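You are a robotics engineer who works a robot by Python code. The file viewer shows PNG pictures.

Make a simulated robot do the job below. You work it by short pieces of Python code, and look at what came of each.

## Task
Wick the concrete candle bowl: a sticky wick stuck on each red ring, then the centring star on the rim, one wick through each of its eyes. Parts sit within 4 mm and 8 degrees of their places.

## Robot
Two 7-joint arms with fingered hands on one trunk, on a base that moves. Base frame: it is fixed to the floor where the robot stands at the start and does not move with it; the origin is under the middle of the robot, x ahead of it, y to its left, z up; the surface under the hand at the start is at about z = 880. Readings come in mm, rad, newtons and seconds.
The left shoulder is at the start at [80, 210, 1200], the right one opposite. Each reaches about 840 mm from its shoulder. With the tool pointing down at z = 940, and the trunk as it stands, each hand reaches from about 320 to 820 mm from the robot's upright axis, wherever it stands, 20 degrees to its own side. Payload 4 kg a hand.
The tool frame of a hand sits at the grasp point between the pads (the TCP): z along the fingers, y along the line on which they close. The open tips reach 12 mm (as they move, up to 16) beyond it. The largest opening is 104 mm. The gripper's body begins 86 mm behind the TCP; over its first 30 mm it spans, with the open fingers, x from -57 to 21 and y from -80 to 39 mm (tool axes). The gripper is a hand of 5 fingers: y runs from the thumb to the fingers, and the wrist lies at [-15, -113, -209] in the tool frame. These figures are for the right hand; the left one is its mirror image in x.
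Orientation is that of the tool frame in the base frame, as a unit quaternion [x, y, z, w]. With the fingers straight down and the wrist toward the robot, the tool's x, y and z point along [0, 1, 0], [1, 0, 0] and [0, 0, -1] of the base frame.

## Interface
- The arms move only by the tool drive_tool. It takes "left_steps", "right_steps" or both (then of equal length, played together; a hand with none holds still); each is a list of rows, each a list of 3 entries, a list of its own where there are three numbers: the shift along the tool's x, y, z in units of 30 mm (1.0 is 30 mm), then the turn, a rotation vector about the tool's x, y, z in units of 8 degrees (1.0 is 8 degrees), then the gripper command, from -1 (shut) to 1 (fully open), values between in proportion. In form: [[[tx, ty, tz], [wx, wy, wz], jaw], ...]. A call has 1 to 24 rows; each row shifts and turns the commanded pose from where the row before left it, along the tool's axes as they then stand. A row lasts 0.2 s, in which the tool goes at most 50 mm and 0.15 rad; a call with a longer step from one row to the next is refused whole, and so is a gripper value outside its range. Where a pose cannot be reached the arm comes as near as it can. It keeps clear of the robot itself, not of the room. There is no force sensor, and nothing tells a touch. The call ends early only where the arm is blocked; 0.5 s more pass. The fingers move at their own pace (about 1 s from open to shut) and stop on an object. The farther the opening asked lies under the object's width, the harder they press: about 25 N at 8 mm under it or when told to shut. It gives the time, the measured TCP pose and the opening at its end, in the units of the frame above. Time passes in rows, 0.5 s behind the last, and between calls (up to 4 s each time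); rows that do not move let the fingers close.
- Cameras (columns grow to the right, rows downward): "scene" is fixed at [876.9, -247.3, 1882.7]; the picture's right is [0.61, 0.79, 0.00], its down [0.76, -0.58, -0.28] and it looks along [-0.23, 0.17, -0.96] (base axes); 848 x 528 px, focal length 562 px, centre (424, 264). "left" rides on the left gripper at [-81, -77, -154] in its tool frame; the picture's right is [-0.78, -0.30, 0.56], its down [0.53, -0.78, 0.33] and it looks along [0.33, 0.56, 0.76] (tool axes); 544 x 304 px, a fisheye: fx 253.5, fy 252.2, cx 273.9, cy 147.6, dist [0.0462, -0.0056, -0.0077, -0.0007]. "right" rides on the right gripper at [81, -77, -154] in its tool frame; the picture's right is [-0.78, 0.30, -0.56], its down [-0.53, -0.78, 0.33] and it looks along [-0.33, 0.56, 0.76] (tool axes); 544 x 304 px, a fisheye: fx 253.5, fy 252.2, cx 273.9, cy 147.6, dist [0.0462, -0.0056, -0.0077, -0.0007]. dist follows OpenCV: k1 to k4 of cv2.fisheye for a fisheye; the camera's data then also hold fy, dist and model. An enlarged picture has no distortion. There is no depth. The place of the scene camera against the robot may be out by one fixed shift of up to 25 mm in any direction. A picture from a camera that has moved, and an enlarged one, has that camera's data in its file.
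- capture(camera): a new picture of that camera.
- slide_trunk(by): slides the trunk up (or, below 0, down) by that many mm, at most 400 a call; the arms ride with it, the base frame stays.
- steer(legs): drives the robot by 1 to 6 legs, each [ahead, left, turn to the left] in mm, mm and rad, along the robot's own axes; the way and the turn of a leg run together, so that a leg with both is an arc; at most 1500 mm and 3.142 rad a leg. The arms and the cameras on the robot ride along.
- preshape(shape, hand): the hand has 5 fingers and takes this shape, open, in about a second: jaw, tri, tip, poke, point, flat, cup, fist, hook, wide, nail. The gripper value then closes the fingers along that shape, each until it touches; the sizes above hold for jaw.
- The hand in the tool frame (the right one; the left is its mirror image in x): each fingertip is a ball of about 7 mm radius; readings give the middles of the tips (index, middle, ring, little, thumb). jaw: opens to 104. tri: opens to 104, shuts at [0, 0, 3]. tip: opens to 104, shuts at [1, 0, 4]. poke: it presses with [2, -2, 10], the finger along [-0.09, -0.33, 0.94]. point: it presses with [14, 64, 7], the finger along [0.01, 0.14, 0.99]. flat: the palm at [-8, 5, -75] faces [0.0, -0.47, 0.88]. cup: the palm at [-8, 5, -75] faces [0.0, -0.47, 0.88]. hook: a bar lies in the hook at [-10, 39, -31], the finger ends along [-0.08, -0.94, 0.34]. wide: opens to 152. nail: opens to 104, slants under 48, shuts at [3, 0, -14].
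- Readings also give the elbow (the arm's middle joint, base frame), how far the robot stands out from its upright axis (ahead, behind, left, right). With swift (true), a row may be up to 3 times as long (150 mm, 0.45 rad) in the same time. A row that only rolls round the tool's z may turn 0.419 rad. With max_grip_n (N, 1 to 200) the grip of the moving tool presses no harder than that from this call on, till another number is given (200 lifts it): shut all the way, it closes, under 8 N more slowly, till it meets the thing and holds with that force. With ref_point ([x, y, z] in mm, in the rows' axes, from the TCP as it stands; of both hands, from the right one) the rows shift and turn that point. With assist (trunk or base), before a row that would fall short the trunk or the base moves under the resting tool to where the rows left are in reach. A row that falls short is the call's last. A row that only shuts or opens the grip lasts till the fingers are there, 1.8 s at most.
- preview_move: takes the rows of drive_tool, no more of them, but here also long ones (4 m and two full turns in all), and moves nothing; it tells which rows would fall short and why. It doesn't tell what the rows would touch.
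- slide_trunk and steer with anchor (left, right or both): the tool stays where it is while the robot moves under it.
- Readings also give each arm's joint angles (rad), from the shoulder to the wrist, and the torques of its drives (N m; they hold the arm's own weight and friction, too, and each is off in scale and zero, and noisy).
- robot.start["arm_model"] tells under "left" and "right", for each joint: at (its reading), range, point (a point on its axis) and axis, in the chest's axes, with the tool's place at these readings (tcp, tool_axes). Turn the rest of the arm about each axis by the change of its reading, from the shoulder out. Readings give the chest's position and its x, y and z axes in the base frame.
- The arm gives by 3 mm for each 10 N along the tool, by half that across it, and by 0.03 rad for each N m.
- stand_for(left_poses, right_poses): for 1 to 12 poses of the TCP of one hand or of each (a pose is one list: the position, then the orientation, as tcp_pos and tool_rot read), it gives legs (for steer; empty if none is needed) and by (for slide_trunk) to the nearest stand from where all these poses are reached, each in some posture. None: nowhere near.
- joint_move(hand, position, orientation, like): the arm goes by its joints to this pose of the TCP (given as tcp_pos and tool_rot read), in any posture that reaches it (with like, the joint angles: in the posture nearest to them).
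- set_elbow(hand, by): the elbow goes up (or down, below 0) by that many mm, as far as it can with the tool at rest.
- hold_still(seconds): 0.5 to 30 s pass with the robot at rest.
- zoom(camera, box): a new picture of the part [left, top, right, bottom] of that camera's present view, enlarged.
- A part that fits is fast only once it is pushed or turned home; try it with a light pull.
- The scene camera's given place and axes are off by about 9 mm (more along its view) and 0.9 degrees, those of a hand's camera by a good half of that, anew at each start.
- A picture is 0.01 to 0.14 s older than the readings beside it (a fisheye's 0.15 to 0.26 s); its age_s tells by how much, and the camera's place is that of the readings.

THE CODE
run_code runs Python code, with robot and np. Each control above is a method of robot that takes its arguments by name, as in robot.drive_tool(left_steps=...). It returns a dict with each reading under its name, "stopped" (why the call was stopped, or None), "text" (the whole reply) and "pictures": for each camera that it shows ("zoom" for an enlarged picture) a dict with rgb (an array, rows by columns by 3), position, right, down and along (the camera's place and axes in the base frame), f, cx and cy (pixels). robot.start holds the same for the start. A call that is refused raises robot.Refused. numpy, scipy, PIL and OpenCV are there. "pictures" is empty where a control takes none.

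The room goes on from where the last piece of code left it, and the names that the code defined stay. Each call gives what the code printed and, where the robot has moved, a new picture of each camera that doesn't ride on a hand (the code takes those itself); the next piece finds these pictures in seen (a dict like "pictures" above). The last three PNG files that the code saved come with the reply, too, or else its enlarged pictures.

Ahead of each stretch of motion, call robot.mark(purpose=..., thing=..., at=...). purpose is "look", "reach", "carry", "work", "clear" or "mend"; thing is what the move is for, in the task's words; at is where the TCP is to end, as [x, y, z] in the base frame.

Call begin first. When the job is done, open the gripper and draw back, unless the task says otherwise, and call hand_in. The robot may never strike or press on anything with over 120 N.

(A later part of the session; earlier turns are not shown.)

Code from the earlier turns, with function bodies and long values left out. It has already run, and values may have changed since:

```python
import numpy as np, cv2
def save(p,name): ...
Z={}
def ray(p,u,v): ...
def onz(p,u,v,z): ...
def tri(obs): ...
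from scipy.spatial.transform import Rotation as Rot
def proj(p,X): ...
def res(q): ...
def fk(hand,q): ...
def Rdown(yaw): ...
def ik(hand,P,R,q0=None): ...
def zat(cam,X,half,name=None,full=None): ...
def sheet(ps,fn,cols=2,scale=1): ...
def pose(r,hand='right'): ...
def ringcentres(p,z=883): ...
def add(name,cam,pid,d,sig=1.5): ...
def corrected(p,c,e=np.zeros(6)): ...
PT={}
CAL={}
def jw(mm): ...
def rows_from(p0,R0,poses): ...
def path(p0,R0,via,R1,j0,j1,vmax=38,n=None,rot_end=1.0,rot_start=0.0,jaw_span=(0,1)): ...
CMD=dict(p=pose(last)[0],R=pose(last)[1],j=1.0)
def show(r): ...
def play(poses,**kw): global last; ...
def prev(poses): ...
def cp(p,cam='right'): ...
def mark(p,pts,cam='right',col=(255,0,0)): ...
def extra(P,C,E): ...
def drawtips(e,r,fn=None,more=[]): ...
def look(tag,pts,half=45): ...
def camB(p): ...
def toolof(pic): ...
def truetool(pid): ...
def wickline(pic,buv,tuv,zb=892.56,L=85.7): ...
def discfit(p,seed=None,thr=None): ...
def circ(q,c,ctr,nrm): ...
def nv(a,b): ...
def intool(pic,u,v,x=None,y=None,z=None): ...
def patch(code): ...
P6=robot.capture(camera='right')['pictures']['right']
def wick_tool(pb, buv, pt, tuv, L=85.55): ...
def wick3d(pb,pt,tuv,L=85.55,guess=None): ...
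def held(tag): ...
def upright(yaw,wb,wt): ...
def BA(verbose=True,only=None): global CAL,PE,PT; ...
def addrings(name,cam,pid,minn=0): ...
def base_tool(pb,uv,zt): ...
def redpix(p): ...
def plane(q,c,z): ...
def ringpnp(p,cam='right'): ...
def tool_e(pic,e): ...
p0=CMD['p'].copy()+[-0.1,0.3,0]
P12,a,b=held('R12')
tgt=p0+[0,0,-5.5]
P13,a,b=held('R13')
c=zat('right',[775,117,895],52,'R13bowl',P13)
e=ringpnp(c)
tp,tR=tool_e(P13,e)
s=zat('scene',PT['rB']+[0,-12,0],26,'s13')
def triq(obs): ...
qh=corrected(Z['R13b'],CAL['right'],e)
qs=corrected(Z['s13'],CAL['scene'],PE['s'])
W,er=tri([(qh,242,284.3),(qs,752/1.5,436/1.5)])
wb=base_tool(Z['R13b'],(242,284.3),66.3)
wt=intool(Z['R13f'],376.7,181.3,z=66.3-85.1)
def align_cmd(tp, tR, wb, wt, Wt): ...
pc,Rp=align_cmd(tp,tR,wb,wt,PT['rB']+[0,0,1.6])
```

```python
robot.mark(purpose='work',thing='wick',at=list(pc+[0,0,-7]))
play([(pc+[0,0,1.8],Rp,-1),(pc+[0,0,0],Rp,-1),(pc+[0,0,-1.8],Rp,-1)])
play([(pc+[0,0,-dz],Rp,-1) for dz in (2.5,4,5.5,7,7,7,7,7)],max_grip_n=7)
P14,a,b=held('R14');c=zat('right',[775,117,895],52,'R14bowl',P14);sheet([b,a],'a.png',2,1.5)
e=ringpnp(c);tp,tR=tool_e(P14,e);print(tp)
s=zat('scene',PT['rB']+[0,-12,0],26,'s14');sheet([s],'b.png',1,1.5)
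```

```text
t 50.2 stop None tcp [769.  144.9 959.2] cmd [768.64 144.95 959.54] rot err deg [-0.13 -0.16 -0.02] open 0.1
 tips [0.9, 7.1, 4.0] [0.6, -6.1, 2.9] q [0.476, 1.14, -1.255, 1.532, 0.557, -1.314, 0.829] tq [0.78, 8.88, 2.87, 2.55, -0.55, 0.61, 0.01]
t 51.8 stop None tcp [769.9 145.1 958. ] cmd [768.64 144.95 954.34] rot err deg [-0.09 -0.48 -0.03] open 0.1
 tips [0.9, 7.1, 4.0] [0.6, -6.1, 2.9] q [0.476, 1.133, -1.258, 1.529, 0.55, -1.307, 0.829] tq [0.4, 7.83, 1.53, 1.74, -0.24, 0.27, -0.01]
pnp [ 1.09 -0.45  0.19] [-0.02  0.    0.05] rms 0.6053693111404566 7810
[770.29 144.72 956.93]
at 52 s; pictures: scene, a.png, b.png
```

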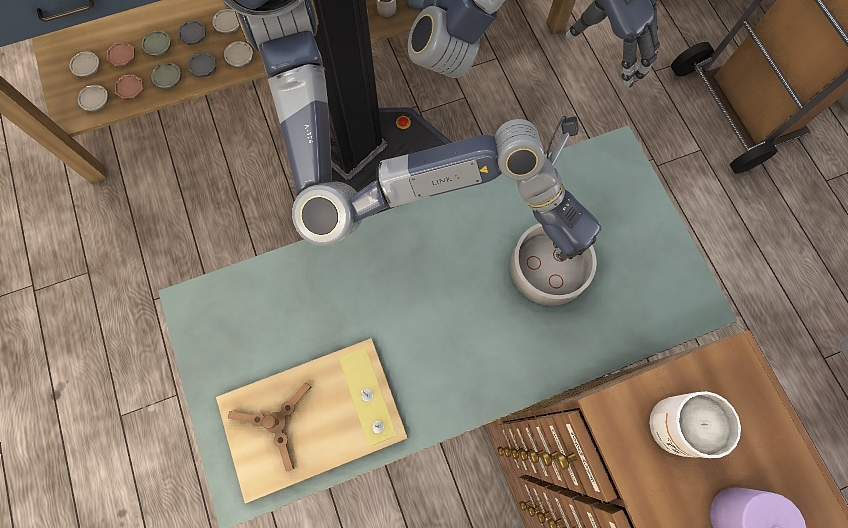

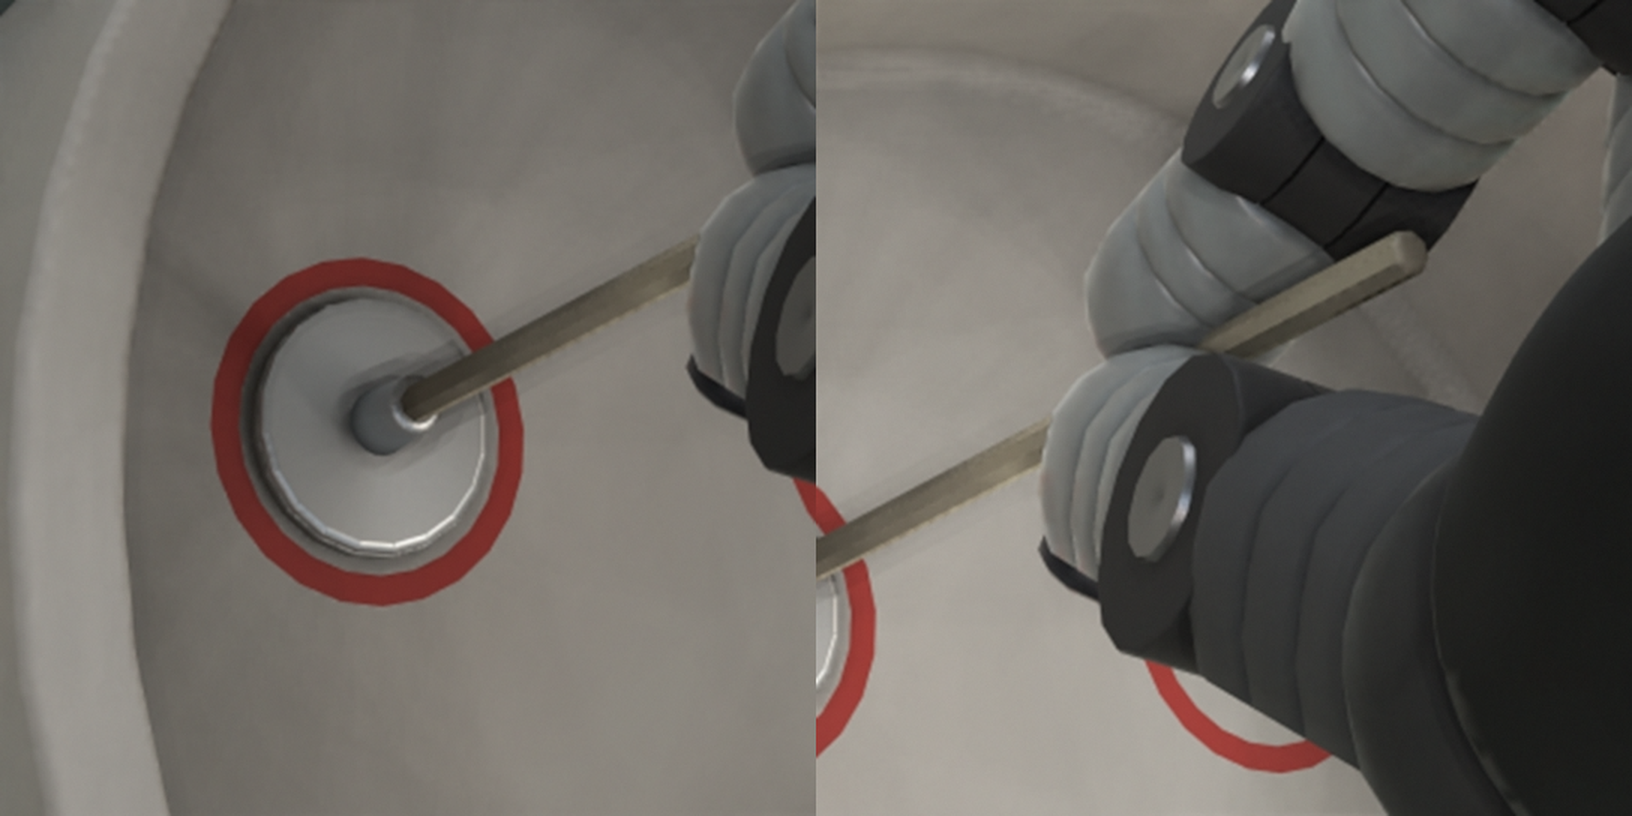

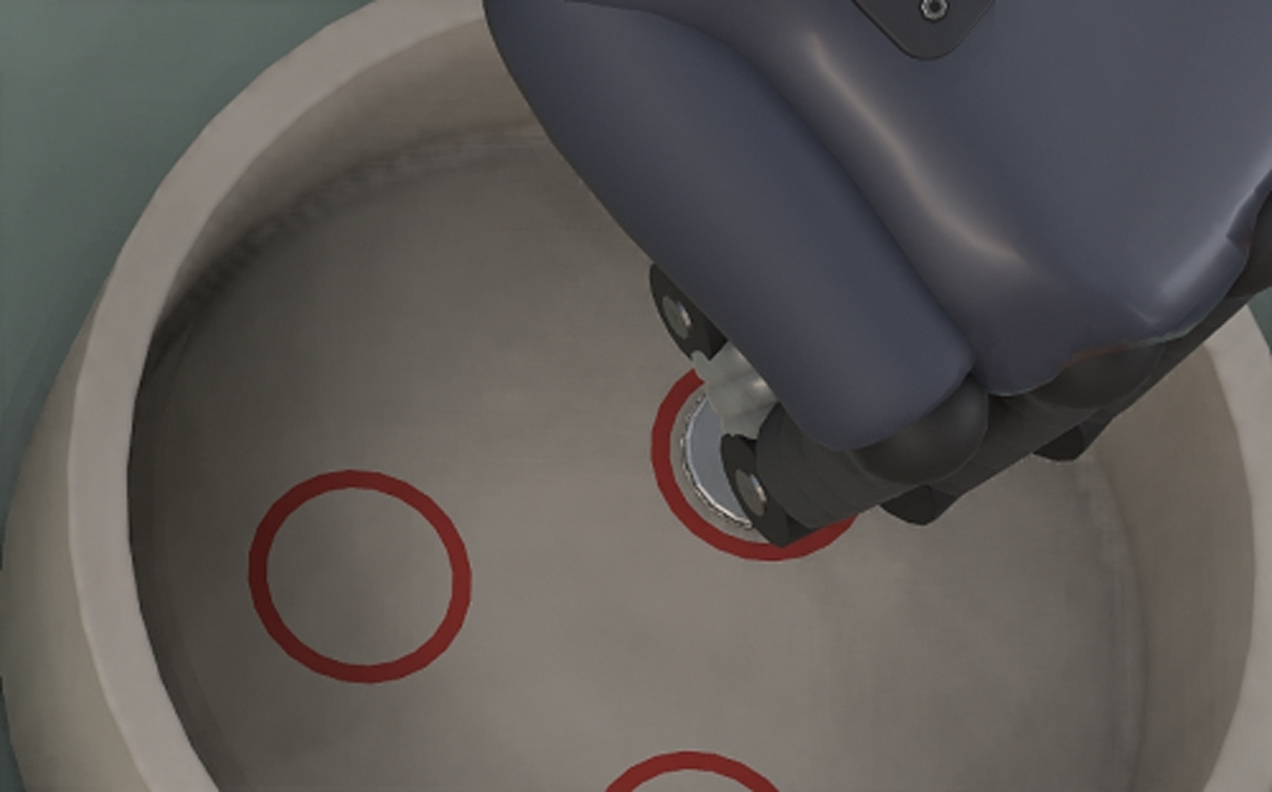

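```python
tgt=pc+[0,0,0]
robot.mark(purpose='work',thing='wick',at=list(tgt))
play([(pc+[0,0,-dz],Rp,-1) for dz in (3,0,0,0)])
P15,a,b=held('R15');c=zat('right',[775,117,895],52,'R15bowl',P15);sheet([b,a],'a.png',2,1.5)
e=ringpnp(c);tp,tR=tool_e(P15,e);print(tp)
s=zat('scene',PT['rB']+[0,-12,0],26,'s15');sheet([s],'b.png',1,1.5)
```

```text
t 52.7 stop None tcp [769.  145.1 958.9] cmd [768.64 144.95 961.34] rot err deg [-0.3  -0.01 -0.19] open 0.1
 tips [0.9, 7.1, 4.0] [0.6, -6.1, 2.9] q [0.473, 1.138, -1.251, 1.534, 0.555, -1.321, 0.829] tq [0.4, 9.43, 3.19, 3.07, -0.65, 0.8, 0.04]
pnp [ 0.91 -0.84  0.33] [-0.01  0.    0.01] rms 0.6067859969771539 7748
[769.92 144.59 959.03]
at 53 s; pictures: scene, a.png, b.png
```

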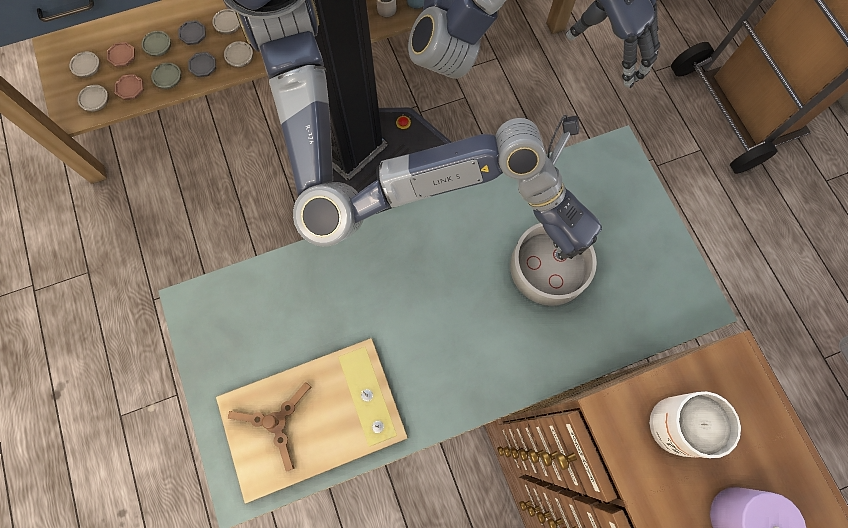

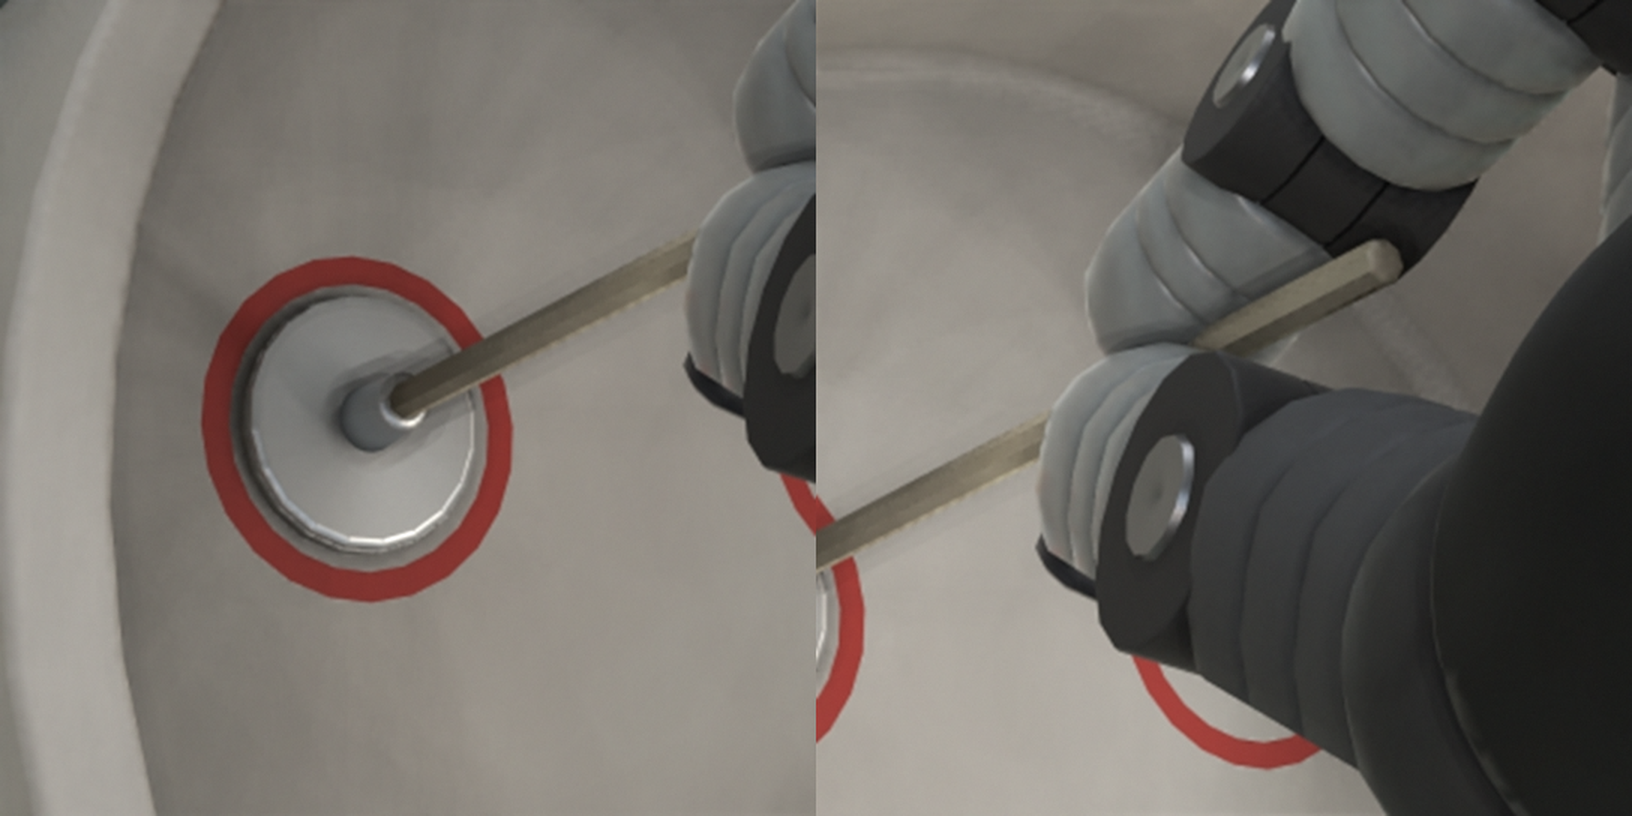

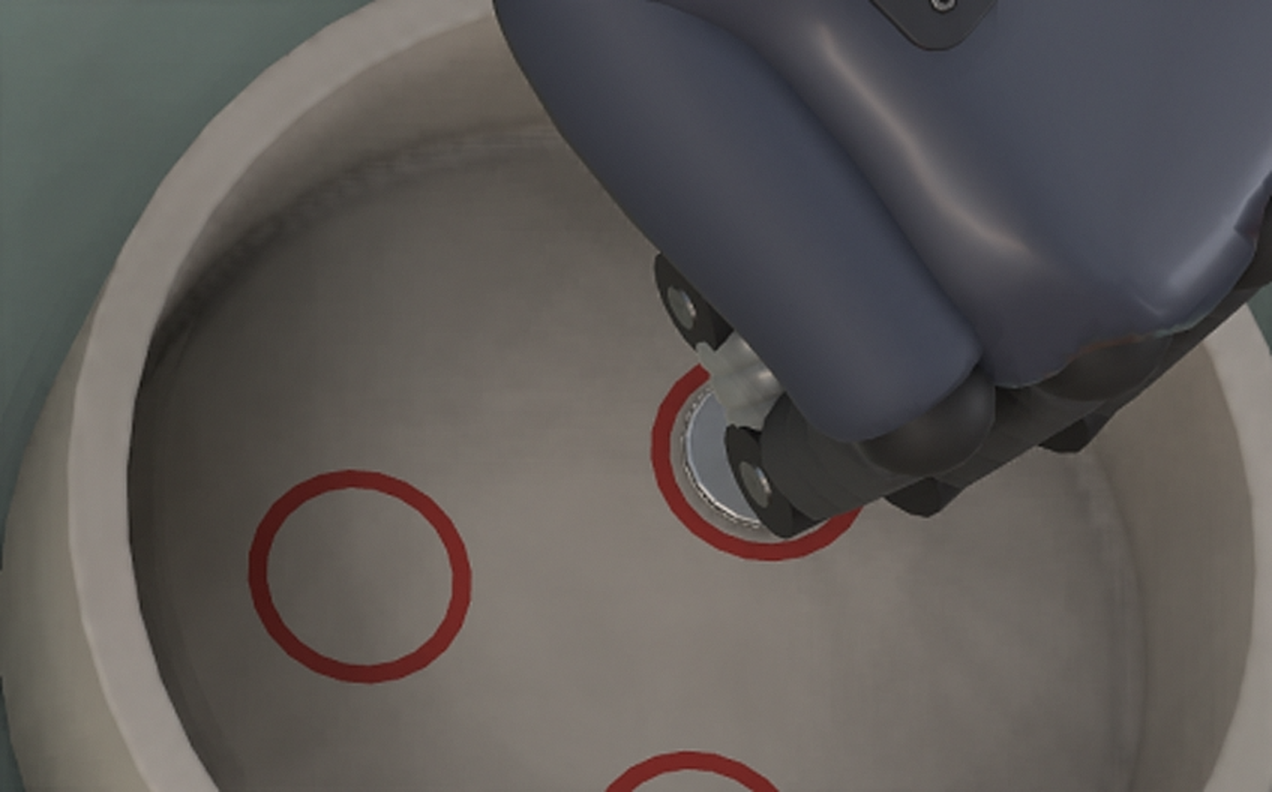

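```python
OFFS=np.array([1.7,-0.8,-0.6])   # true TCP minus my running command
PIN=np.array([0.45,0.6,3.5])
Rg=upright(-22,np.array([0,-3,67.]),np.array([0,3,-18.]))
def grasp_cmd(k): return np.r_[PT[k][:2],PT[k][2]-20]-Rg@PIN-OFFS
g=grasp_cmd('t2');p0=CMD['p'].copy();print(g)
robot.mark(purpose='clear',thing='wick',at=list(p0+[0,0,45]))
play([(p0,CMD['R'],jw(22)),(p0+[0,0,14],CMD['R'],jw(22)),(p0+[0,0,40],CMD['R'],jw(22))])
ps=path(CMD['p'],CMD['R'],[CMD['p']+[0,-25,14],[765,-100,1025],g+[0,18,52],g+[0,0,34],g+[0,0,18],g],Rg,jw(22),jw(17),vmax=42,rot_end=.85,jaw_span=(.93,1))
for P,_,j in ps: print(P,round((j+1)*52,1))
robot.mark(purpose='reach',thing='wick',at=list(g))
play(ps+[ps[-1]]*3)
def grasp_look(tag,k):
    F=robot.capture(camera='right')['pictures']['right'];p,R=toolof(F)
    a=zat('right',p,30,tag+'f',F);b=zat('right',p+R@np.array([0,-2,62.]),24,tag+'b',F);sheet([b,a],'a.png',2,1.5);return F
P16=grasp_look('R16','t2')
s=zat('scene',[775,117,910],45,'s16');save(s,'b.png')
```

```text
[ 763.79 -282.45  963.39]
t 54.8 stop None tcp [ 768.2  146.4 1000.7] cmd [ 768.64  144.95 1001.34] rot err deg [-0.29 -0.18 -0.03] open 19.6
 tips [0.2, 18.7, 4.6] [0.6, -18.5, 2.4] q [0.456, 1.218, -1.192, 1.545, 0.627, -1.395, 0.813] tq [0.48, 10.6, 3.25, 2.29, -0.57, 0.77, 0.06]
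[ 768.64  140.26 1004.53] 22.0
[ 768.64  127.39 1012.99] 22.0
[ 768.58  102.68 1017.13] 22.0
[ 768.18   67.88 1020.  ] 22.0
[ 767.45   28.89 1022.27] 22.0
[ 766.6   -10.13 1023.76] 22.0
[ 765.78  -49.18 1024.63] 22.0
[ 765.13  -88.24 1024.98] 22.0
[ 764.73 -127.3  1024.82] 22.0
[ 764.36 -166.35 1023.86] 22.0
[ 764.04 -205.36 1021.87] 22.0
[ 763.83 -244.25 1018.3 ] 22.0
[ 763.79 -276.68 1007.93] 22.0
[ 763.79 -282.45  984.48] 20.2
[ 763.79 -282.45  969.06] 17.9
[ 763.79 -282.45  963.39] 17.0
t 59.3 stop None tcp [ 765.2 -282.2  963.5] cmd [ 763.79 -282.45  963.39] rot err deg [-0.16 -0.14  0.14] open 16.6
 tips [2.3, 16.9, 4.4] [0.3, -15.8, 3.0] q [1.292, 1.066, -1.112, 1.515, 0.637, -1.311, 0.522] tq [0.45, 10.29, 3.24, 3.01, -0.4, 0.93, 0.01]
at 59 s; pictures: scene, a.png, b.png
```

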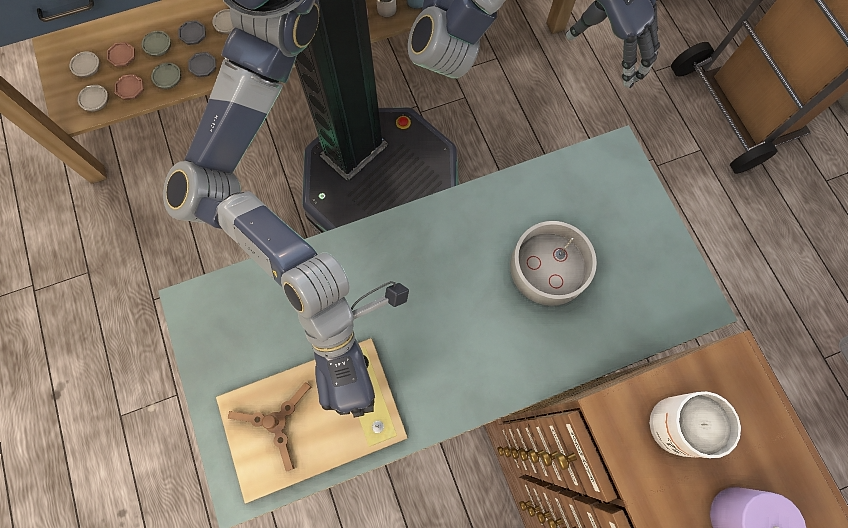

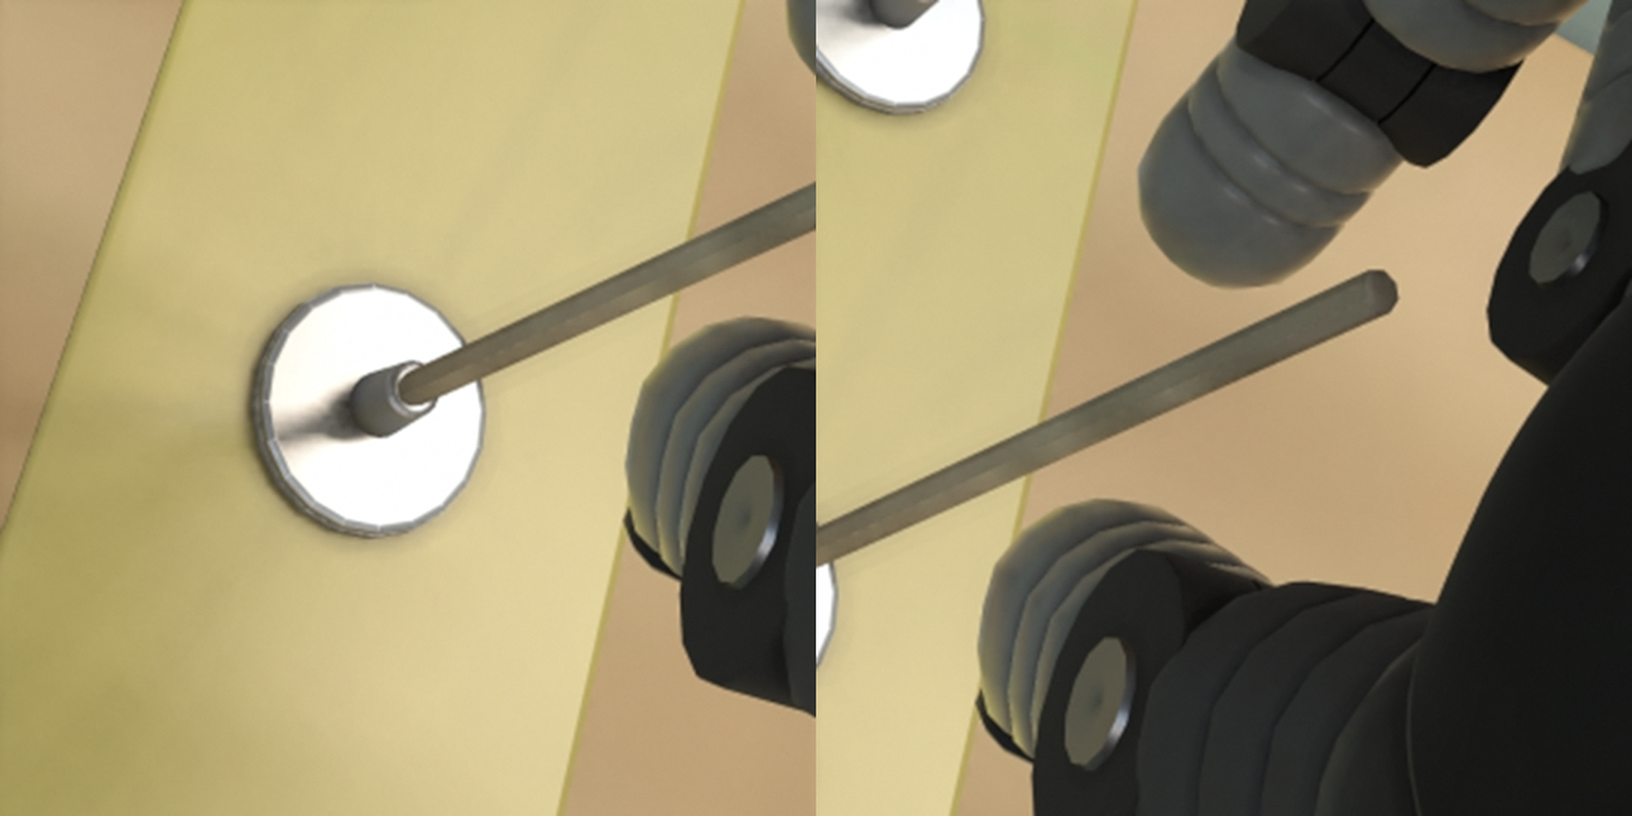

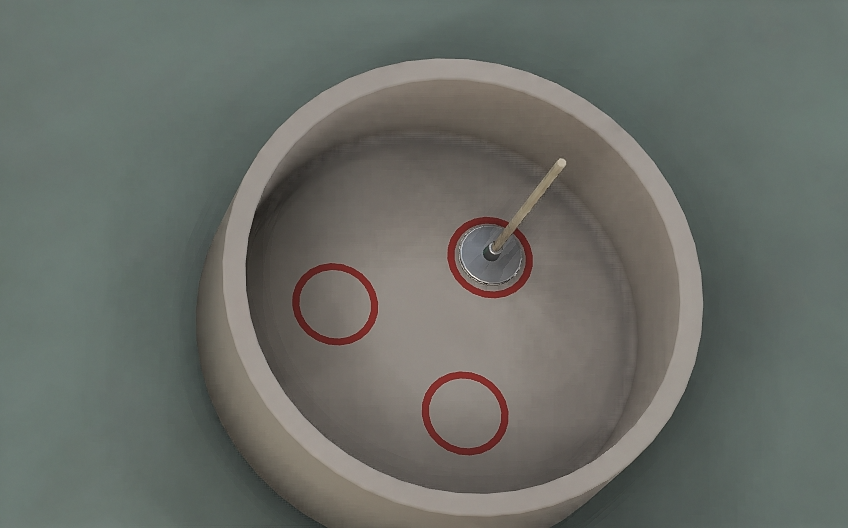

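```python
def grasp_err(tag,buv,tuv,iuv,huv):
    b,t=wick_tool(Z[tag+'b'],(buv[0]/1.5,buv[1]/1.5),Z[tag+'f'],((tuv[0]-816)/1.5,tuv[1]/1.5),L=85.43)
    w=b+(t-b)*(3.5-b[2])/(t[2]-b[2]);i=intool(Z[tag+'f'],(iuv[0]-816)/1.5,iuv[1]/1.5,z=3.8);h=intool(Z[tag+'f'],(huv[0]-816)/1.5,huv[1]/1.5,z=3.0)
    print('base',b,'top',t,'at pinch',w,'index',i,'thumb',h,'offset',(w-(i+h)/2)[:2]);return w
grasp_err('R16',(374,408),(1381,292),(1238,188),(1109,630))
print('R6 again',*wick_tool(Z['R6b'],(230,260),Z['R6f'],(355.5,195.5),L=85.43),intool(Z['R6f'],275.5,124,z=3.8),intool(Z['R6f'],192,383,z=3))
qs=corrected(Z['s16'],CAL['scene'],PE['s']);print(onz(qs,491.5,254,894)-PT['rB'],onz(qs,562,162,979.4)-PT['rB'])
```

```text
base [ 0.37 -3.99 67.57] top [  0.35   2.11 -17.65] at pinch [0.36 0.6  3.5 ] index [ 0.88 15.11  3.8 ] thumb [ -0.38 -16.04   3.  ] offset [0.11 1.07]
R6 again [ 1.58  0.42 67.35] [  1.54   0.45 -18.08] [ 0.36 14.62  3.8 ] [  0.09 -13.41   3.  ]
[-0.47  0.48  1.42] [-0.76  0.23 86.82]
at 59 s; pictures: none, as the robot has not moved
```

```python
robot.mark(purpose='reach',thing='wick',at=list(CMD['p']))
play([(CMD['p'],Rg,-1)]*3,max_grip_n=4)
P17,a,b=held('R17');sheet([b,a],'a.png',2,1.5)
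```

```text
t 60.8 stop None tcp [ 765.1 -282.2  963.5] cmd [ 763.79 -282.45  963.39] rot err deg [-0.16 -0.14  0.14] open 0.1
 tips [2.4, 3.1, 3.6] [-0.1, -6.6, 3.0] q [1.292, 1.066, -1.112, 1.515, 0.637, -1.311, 0.522] tq [0.76, 9.6, 2.78, 3.32, -0.51, 0.96, 0.05]
at 61 s; pictures: scene, a.png
```

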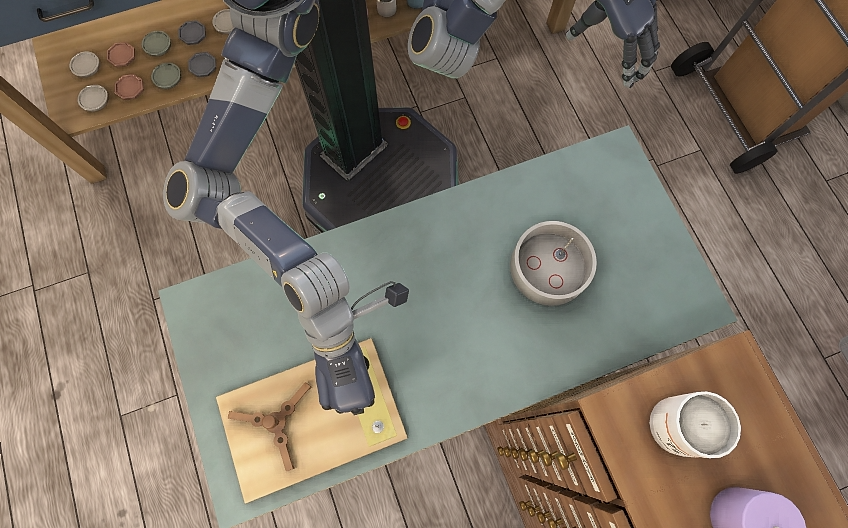

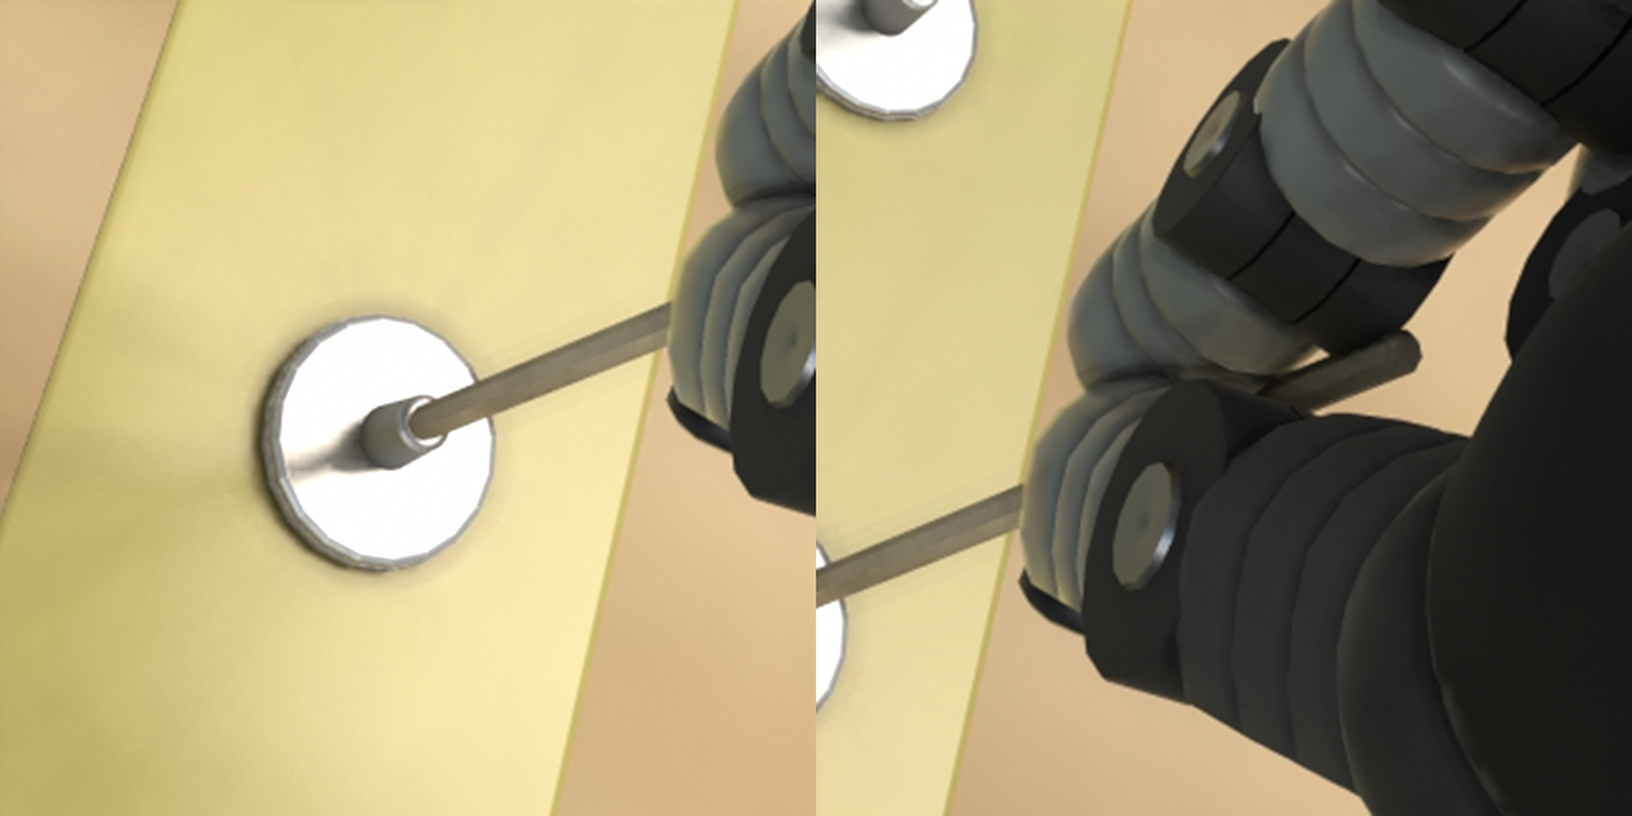

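```python
RD=9.54*(239.6/241.0)
print('check R16');wick3d(Z['R16b'],Z['R16f'],((1381-816)/1.5,292/1.5),L=85.43)
print('R17');wick3d(Z['R17b'],Z['R17f'],((1402-816)/1.5,351/1.5),L=85.43)
P18,a,b=held('R18');sheet([b,a],'a.png',2,1.5)
```

```text
check R16
base [-0.81 -3.01 70.27] top [ -1.21   3.66 -14.9 ] at z=3.5 [-1.12  2.22  3.5 ] tilt [-0.27  4.48] rms 0.4274458927887172 world [ 766.35 -283.86  891.7 ] [ 766.75 -284.43  977.13]
R17
base [-1.53 -5.83 67.07] top [ -1.83  -0.78 -18.21] at z=3.5 [-1.76 -2.06  3.5 ] tilt [-0.2   3.39] rms 0.15681816166292703 world [ 763.13 -283.41  894.59] [ 762.07 -283.28  980.01]
at 61 s; pictures: a.png
```

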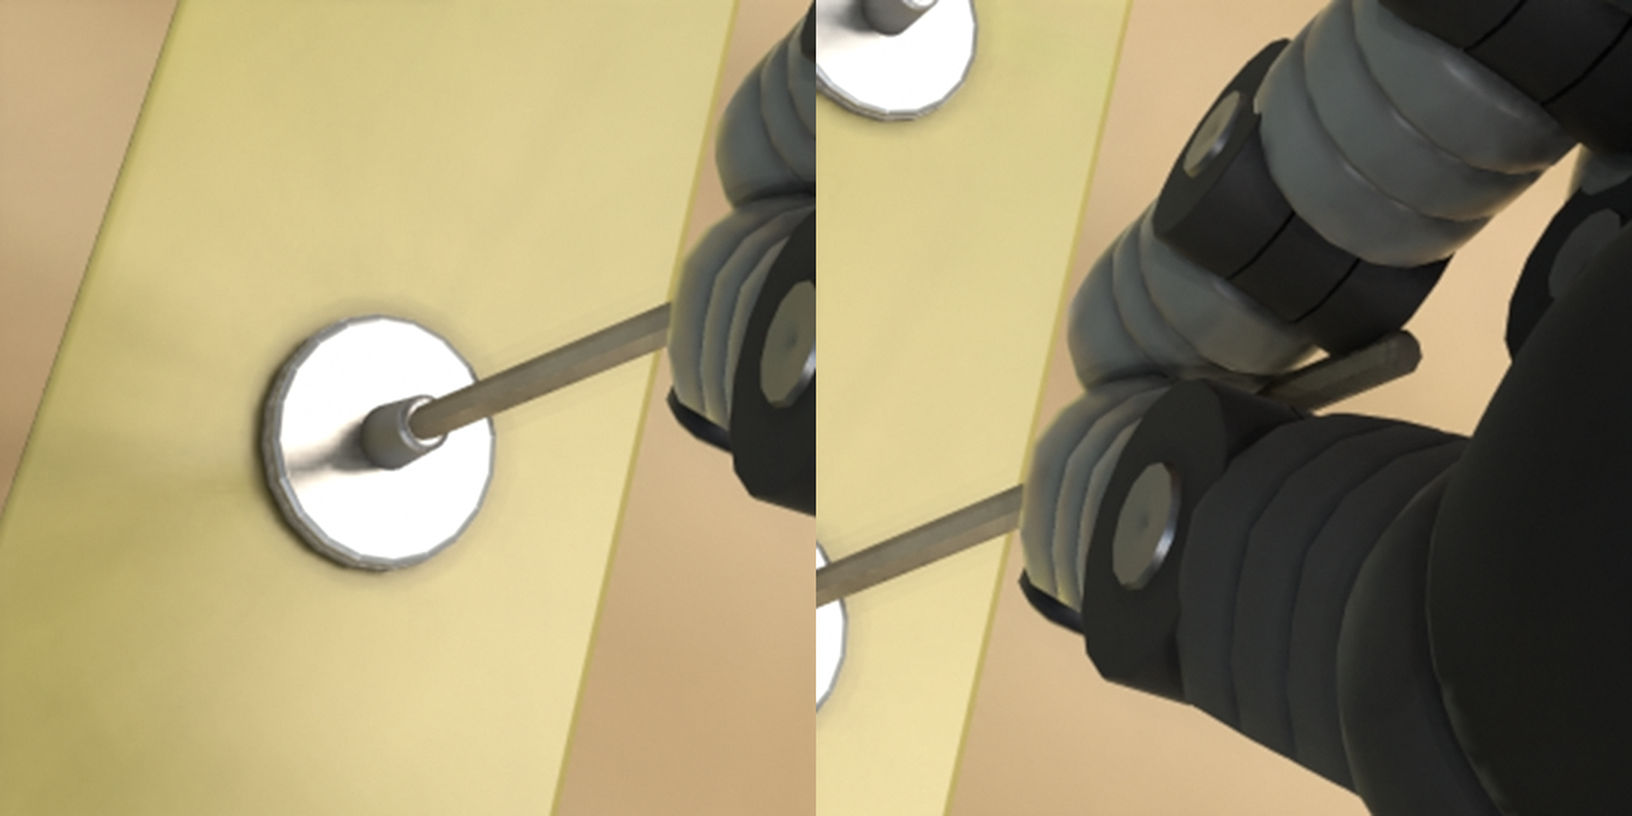

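```python
p0=CMD['p'].copy();tgt=p0+Rg@np.array([-3.1,-1.0,0])
robot.mark(purpose='mend',thing='wick',at=list(tgt))
play([(p0,Rg,jw(14)),(tgt,Rg,jw(14))]+[(tgt,Rg,jw(14))]*3)
P19=grasp_look('R19','t2')
```

```text
t 62.6 stop None tcp [ 762.3 -284.7  963.1] cmd [ 761.7  -284.95  963.32] rot err deg [-0.16 -0.14  0.14] open 14.8
 tips [0.8, 13.8, 3.7] [-0.2, -15.1, 2.8] q [1.302, 1.063, -1.11, 1.52, 0.639, -1.312, 0.515] tq [0.83, 9.86, 2.89, 3.36, -0.4, 1.01, 0.06]
at 63 s; pictures: scene, a.png
```

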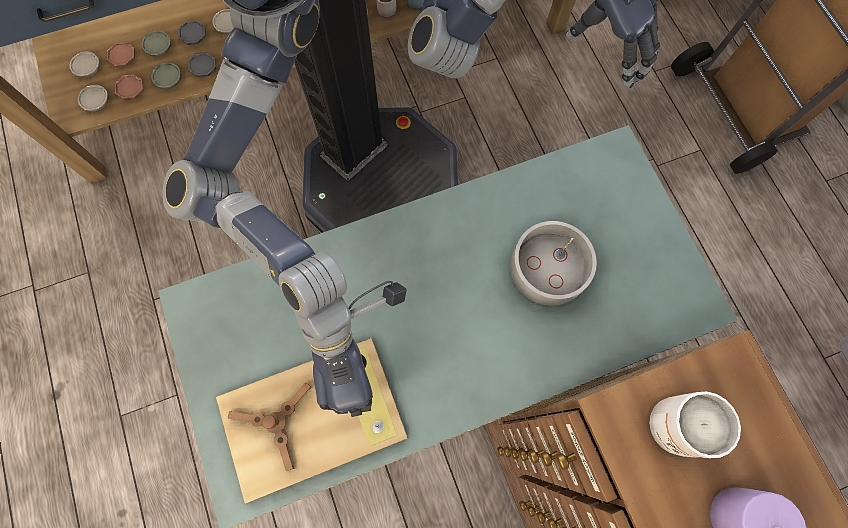

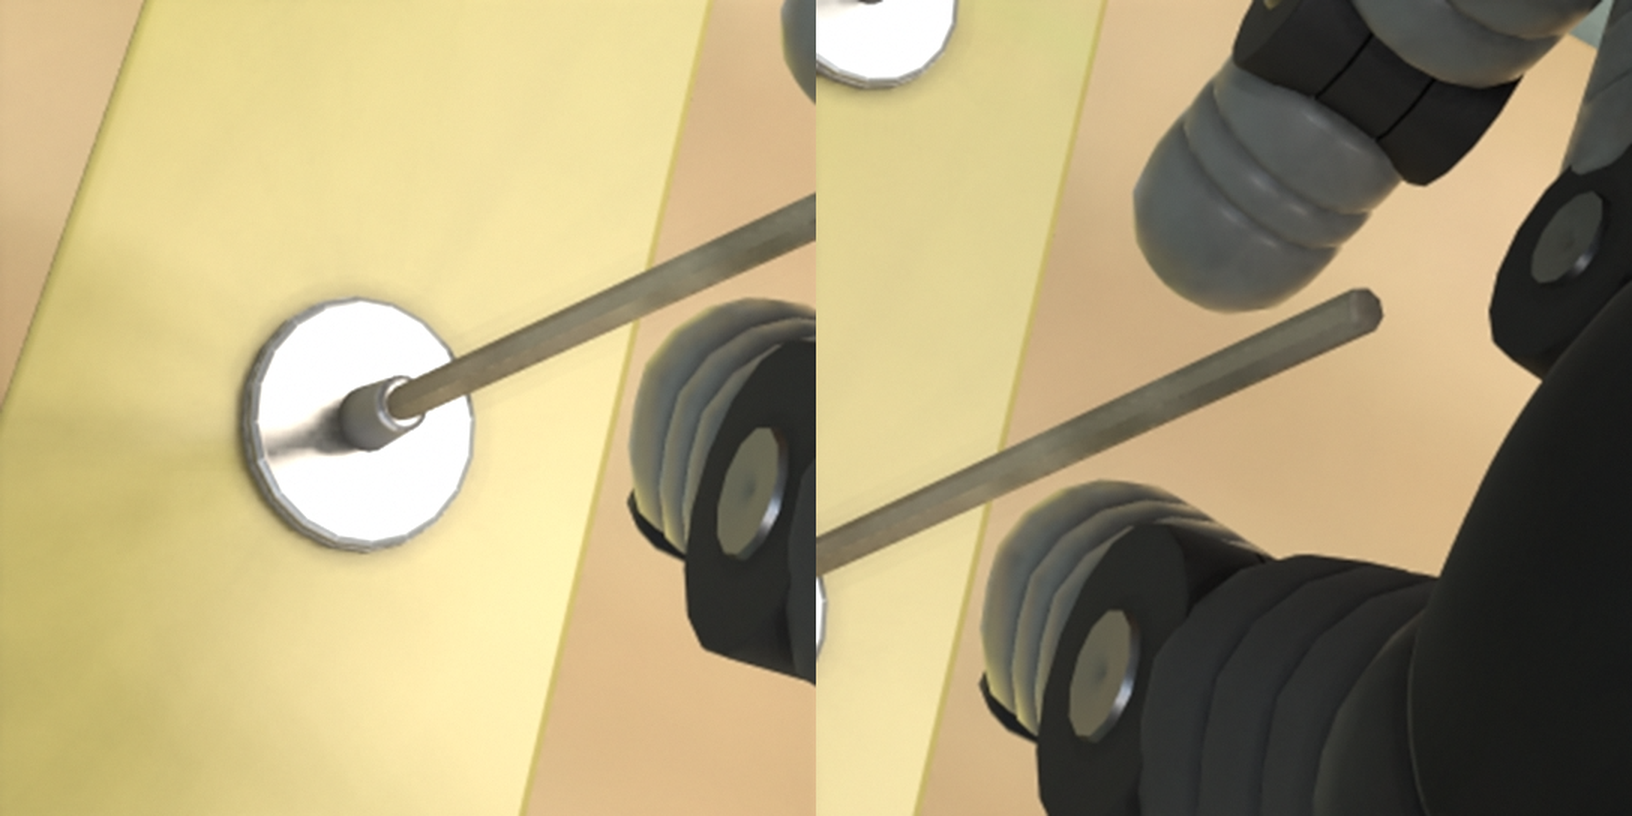

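```python
grasp_err('R19',(364,421.5),(1365,311),(1233,212),(1112,612))
for nm in ['R16f','R19f','R16b','R19b','R6f','R6b']: print(nm,Z[nm]['cx'],Z[nm]['cy'],Z[nm]['f'])
for nm in ['R6b','R16b','R19b']:
    c=discfit(Z[nm]);el=cv2.fitEllipse(c.astype(np.float32));print(nm,np.array(el[0])*1.5,el[1])
for pic in [P6,P16,P19]: print(np.degrees(Rot.from_matrix(toolof(pic)[1]@(Rdown(-22) if pic is P6 else Rg).T).as_rotvec()))
```

```text
base [ 0.1  -4.76 69.29] top [  0.03   1.43 -15.91] at pinch [0.05 0.02 3.5 ] index [ 0.66 13.37  3.8 ] thumb [ -0.16 -14.96   3.  ] offset [-0.2   0.82]
R16f 279.4 -111.5 2029.4
R19f 279.4 -111.5 2029.4
R16b 588.6 -232.9 2029.4
R19b 588.6 -232.9 2029.4
R6f 270.8 -119.6 2029.4
R6b 562.5 -206.2 2029.4
R6b [357.54 432.98] (95.96925354003906, 136.88209533691406)
R16b [383.07 438.6 ] (116.99038696289062, 136.3616485595703)
R19b [364.29 423.51] (143.9830322265625, 165.1007843017578)
[-0.01 -0.06  0.01]
[-0.03 -0.05  0.08]
[-0.14  0.02  0.14]
at 63 s; pictures: none, as the robot has not moved
```

```python
def wick_tool2(pb,buv,pt,tuv,Rc,L=85.43):
    def tr(p,uv):
        tp,tR=toolof(p);o,d=ray(cp(p),*uv);return tR.T@(o-tp),tR.T@d
    o,d1=tr(pb,buv);_,d2=tr(pt,tuv);s=np.linalg.lstsq(np.c_[-d1,d2],Rc.T@np.array([0,0,L]),rcond=None)[0]
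    b,t=o+s[0]*d1,o+s[1]*d2;w=b+(t-b)*(3.5-b[2])/(t[2]-b[2])
    up=Rc.T@np.array([0,0,1.]);b2=o+d1*(67.5-o[2])/d1[2];w2=b2+up*(3.5-67.5)/up[2]
    print('base',b,'pinch',w[:2],'| fixed height 67.5: pinch',w2[:2]);return w
wick_tool2(Z['R6b'],(230,260),Z['R6f'],(355.5,195.5),Rdown(-22))
wick_tool2(Z['R16b'],(374/1.5,408/1.5),Z['R16f'],((1381-816)/1.5,292/1.5),Rg)
wick_tool2(Z['R19b'],(364/1.5,421.5/1.5),Z['R19f'],((1365-816)/1.5,311/1.5),Rg)
# wick 3 stands still: how far did the hand really move?
for nm in ['R16f','R17f','R19f']:
    pass
print(intool(Z['R16f'],(897-816)/1.5,112/1.5,z=72),intool(Z['R19f'],(873-816)/1.5,87/1.5,z=72))
```

```text
base [ 1.63  0.36 67.19] pinch [1.63 0.36] | fixed height 67.5: pinch [1.52 0.47]
base [ 0.44 -4.06 67.35] pinch [0.47 0.47] | fixed height 67.5: pinch [0.39 0.5 ]
base [ 0.29 -4.93 68.75] pinch [ 0.33 -0.29] | fixed height 67.5: pinch [ 0.73 -0.81]
[ 1.52 42.06 72.  ] [ 4.51 42.93 72.  ]
at 63 s; pictures: none, as the robot has not moved
```

```python
print(Z['R7b']['cx'],Z['R7b']['cy'],intool(Z['R6b'],319.5,466,z=69),intool(Z['R7b'],320,465.3,z=69))
print('R7');wick3d(Z['R7b'],Z['R7f'],(362.7,184),L=85.43)
P20=grasp_look('R20','t2')
```

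```text
562.5 -206.2 [-19.52 -15.76  69.  ] [-19.54 -15.66  69.  ]
R7
base [ 1.07 -3.23 67.63] top [  0.96   2.05 -17.64] at z=3.5 [0.99 0.74 3.5 ] tilt [-0.08  3.54] rms 0.14162235137121315 world [ 702.03 -270.17  894.23] [ 706.78 -272.24  979.51]
at 63 s; pictures: a.png
```

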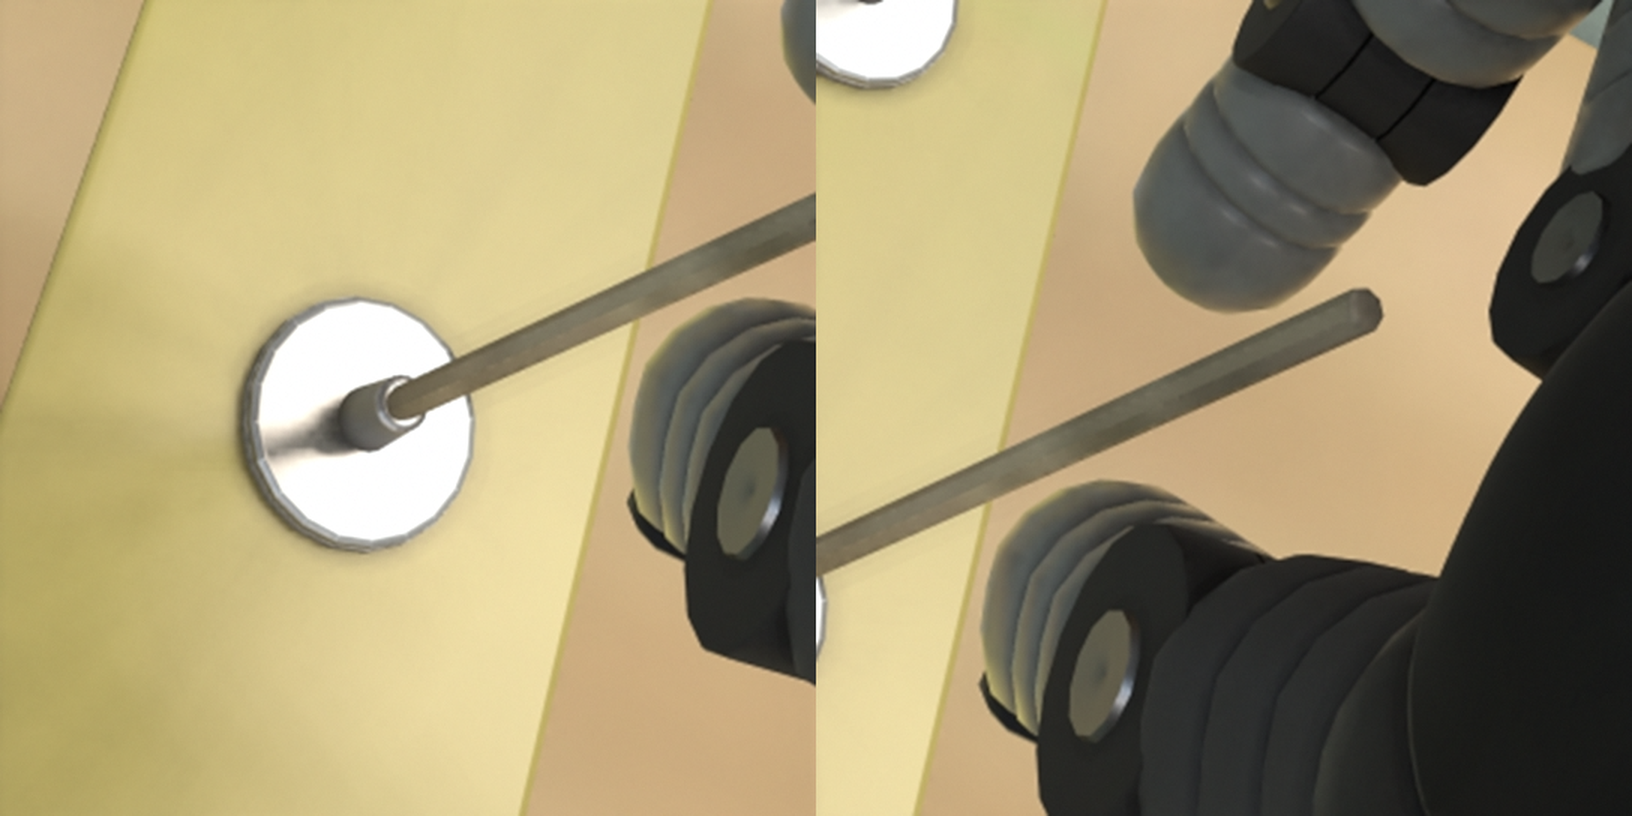

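```python
tgt=CMD['p']+Rg@np.array([-1.1,-0.2,0])
robot.mark(purpose='mend',thing='wick',at=list(tgt))
play([(tgt,Rg,jw(14)),(tgt,Rg,jw(14))]+[(tgt,Rg,-1)]*3,max_grip_n=4)
P21,a,b=held('R21');sheet([b,a],'a.png',2,1.5)
```

```text
t 64.6 stop None tcp [ 762.9 -286.5  962.8] cmd [ 761.11 -285.9   963.3 ] rot err deg [-0.16 -0.14  0.14] open 0.1
 tips [-0.3, 4.8, 4.8] [-1.2, -8.0, 3.2] q [1.304, 1.063, -1.11, 1.52, 0.641, -1.311, 0.511] tq [0.64, 9.73, 2.85, 3.23, -0.4, 0.88, 0.07]
at 65 s; pictures: scene, a.png
```

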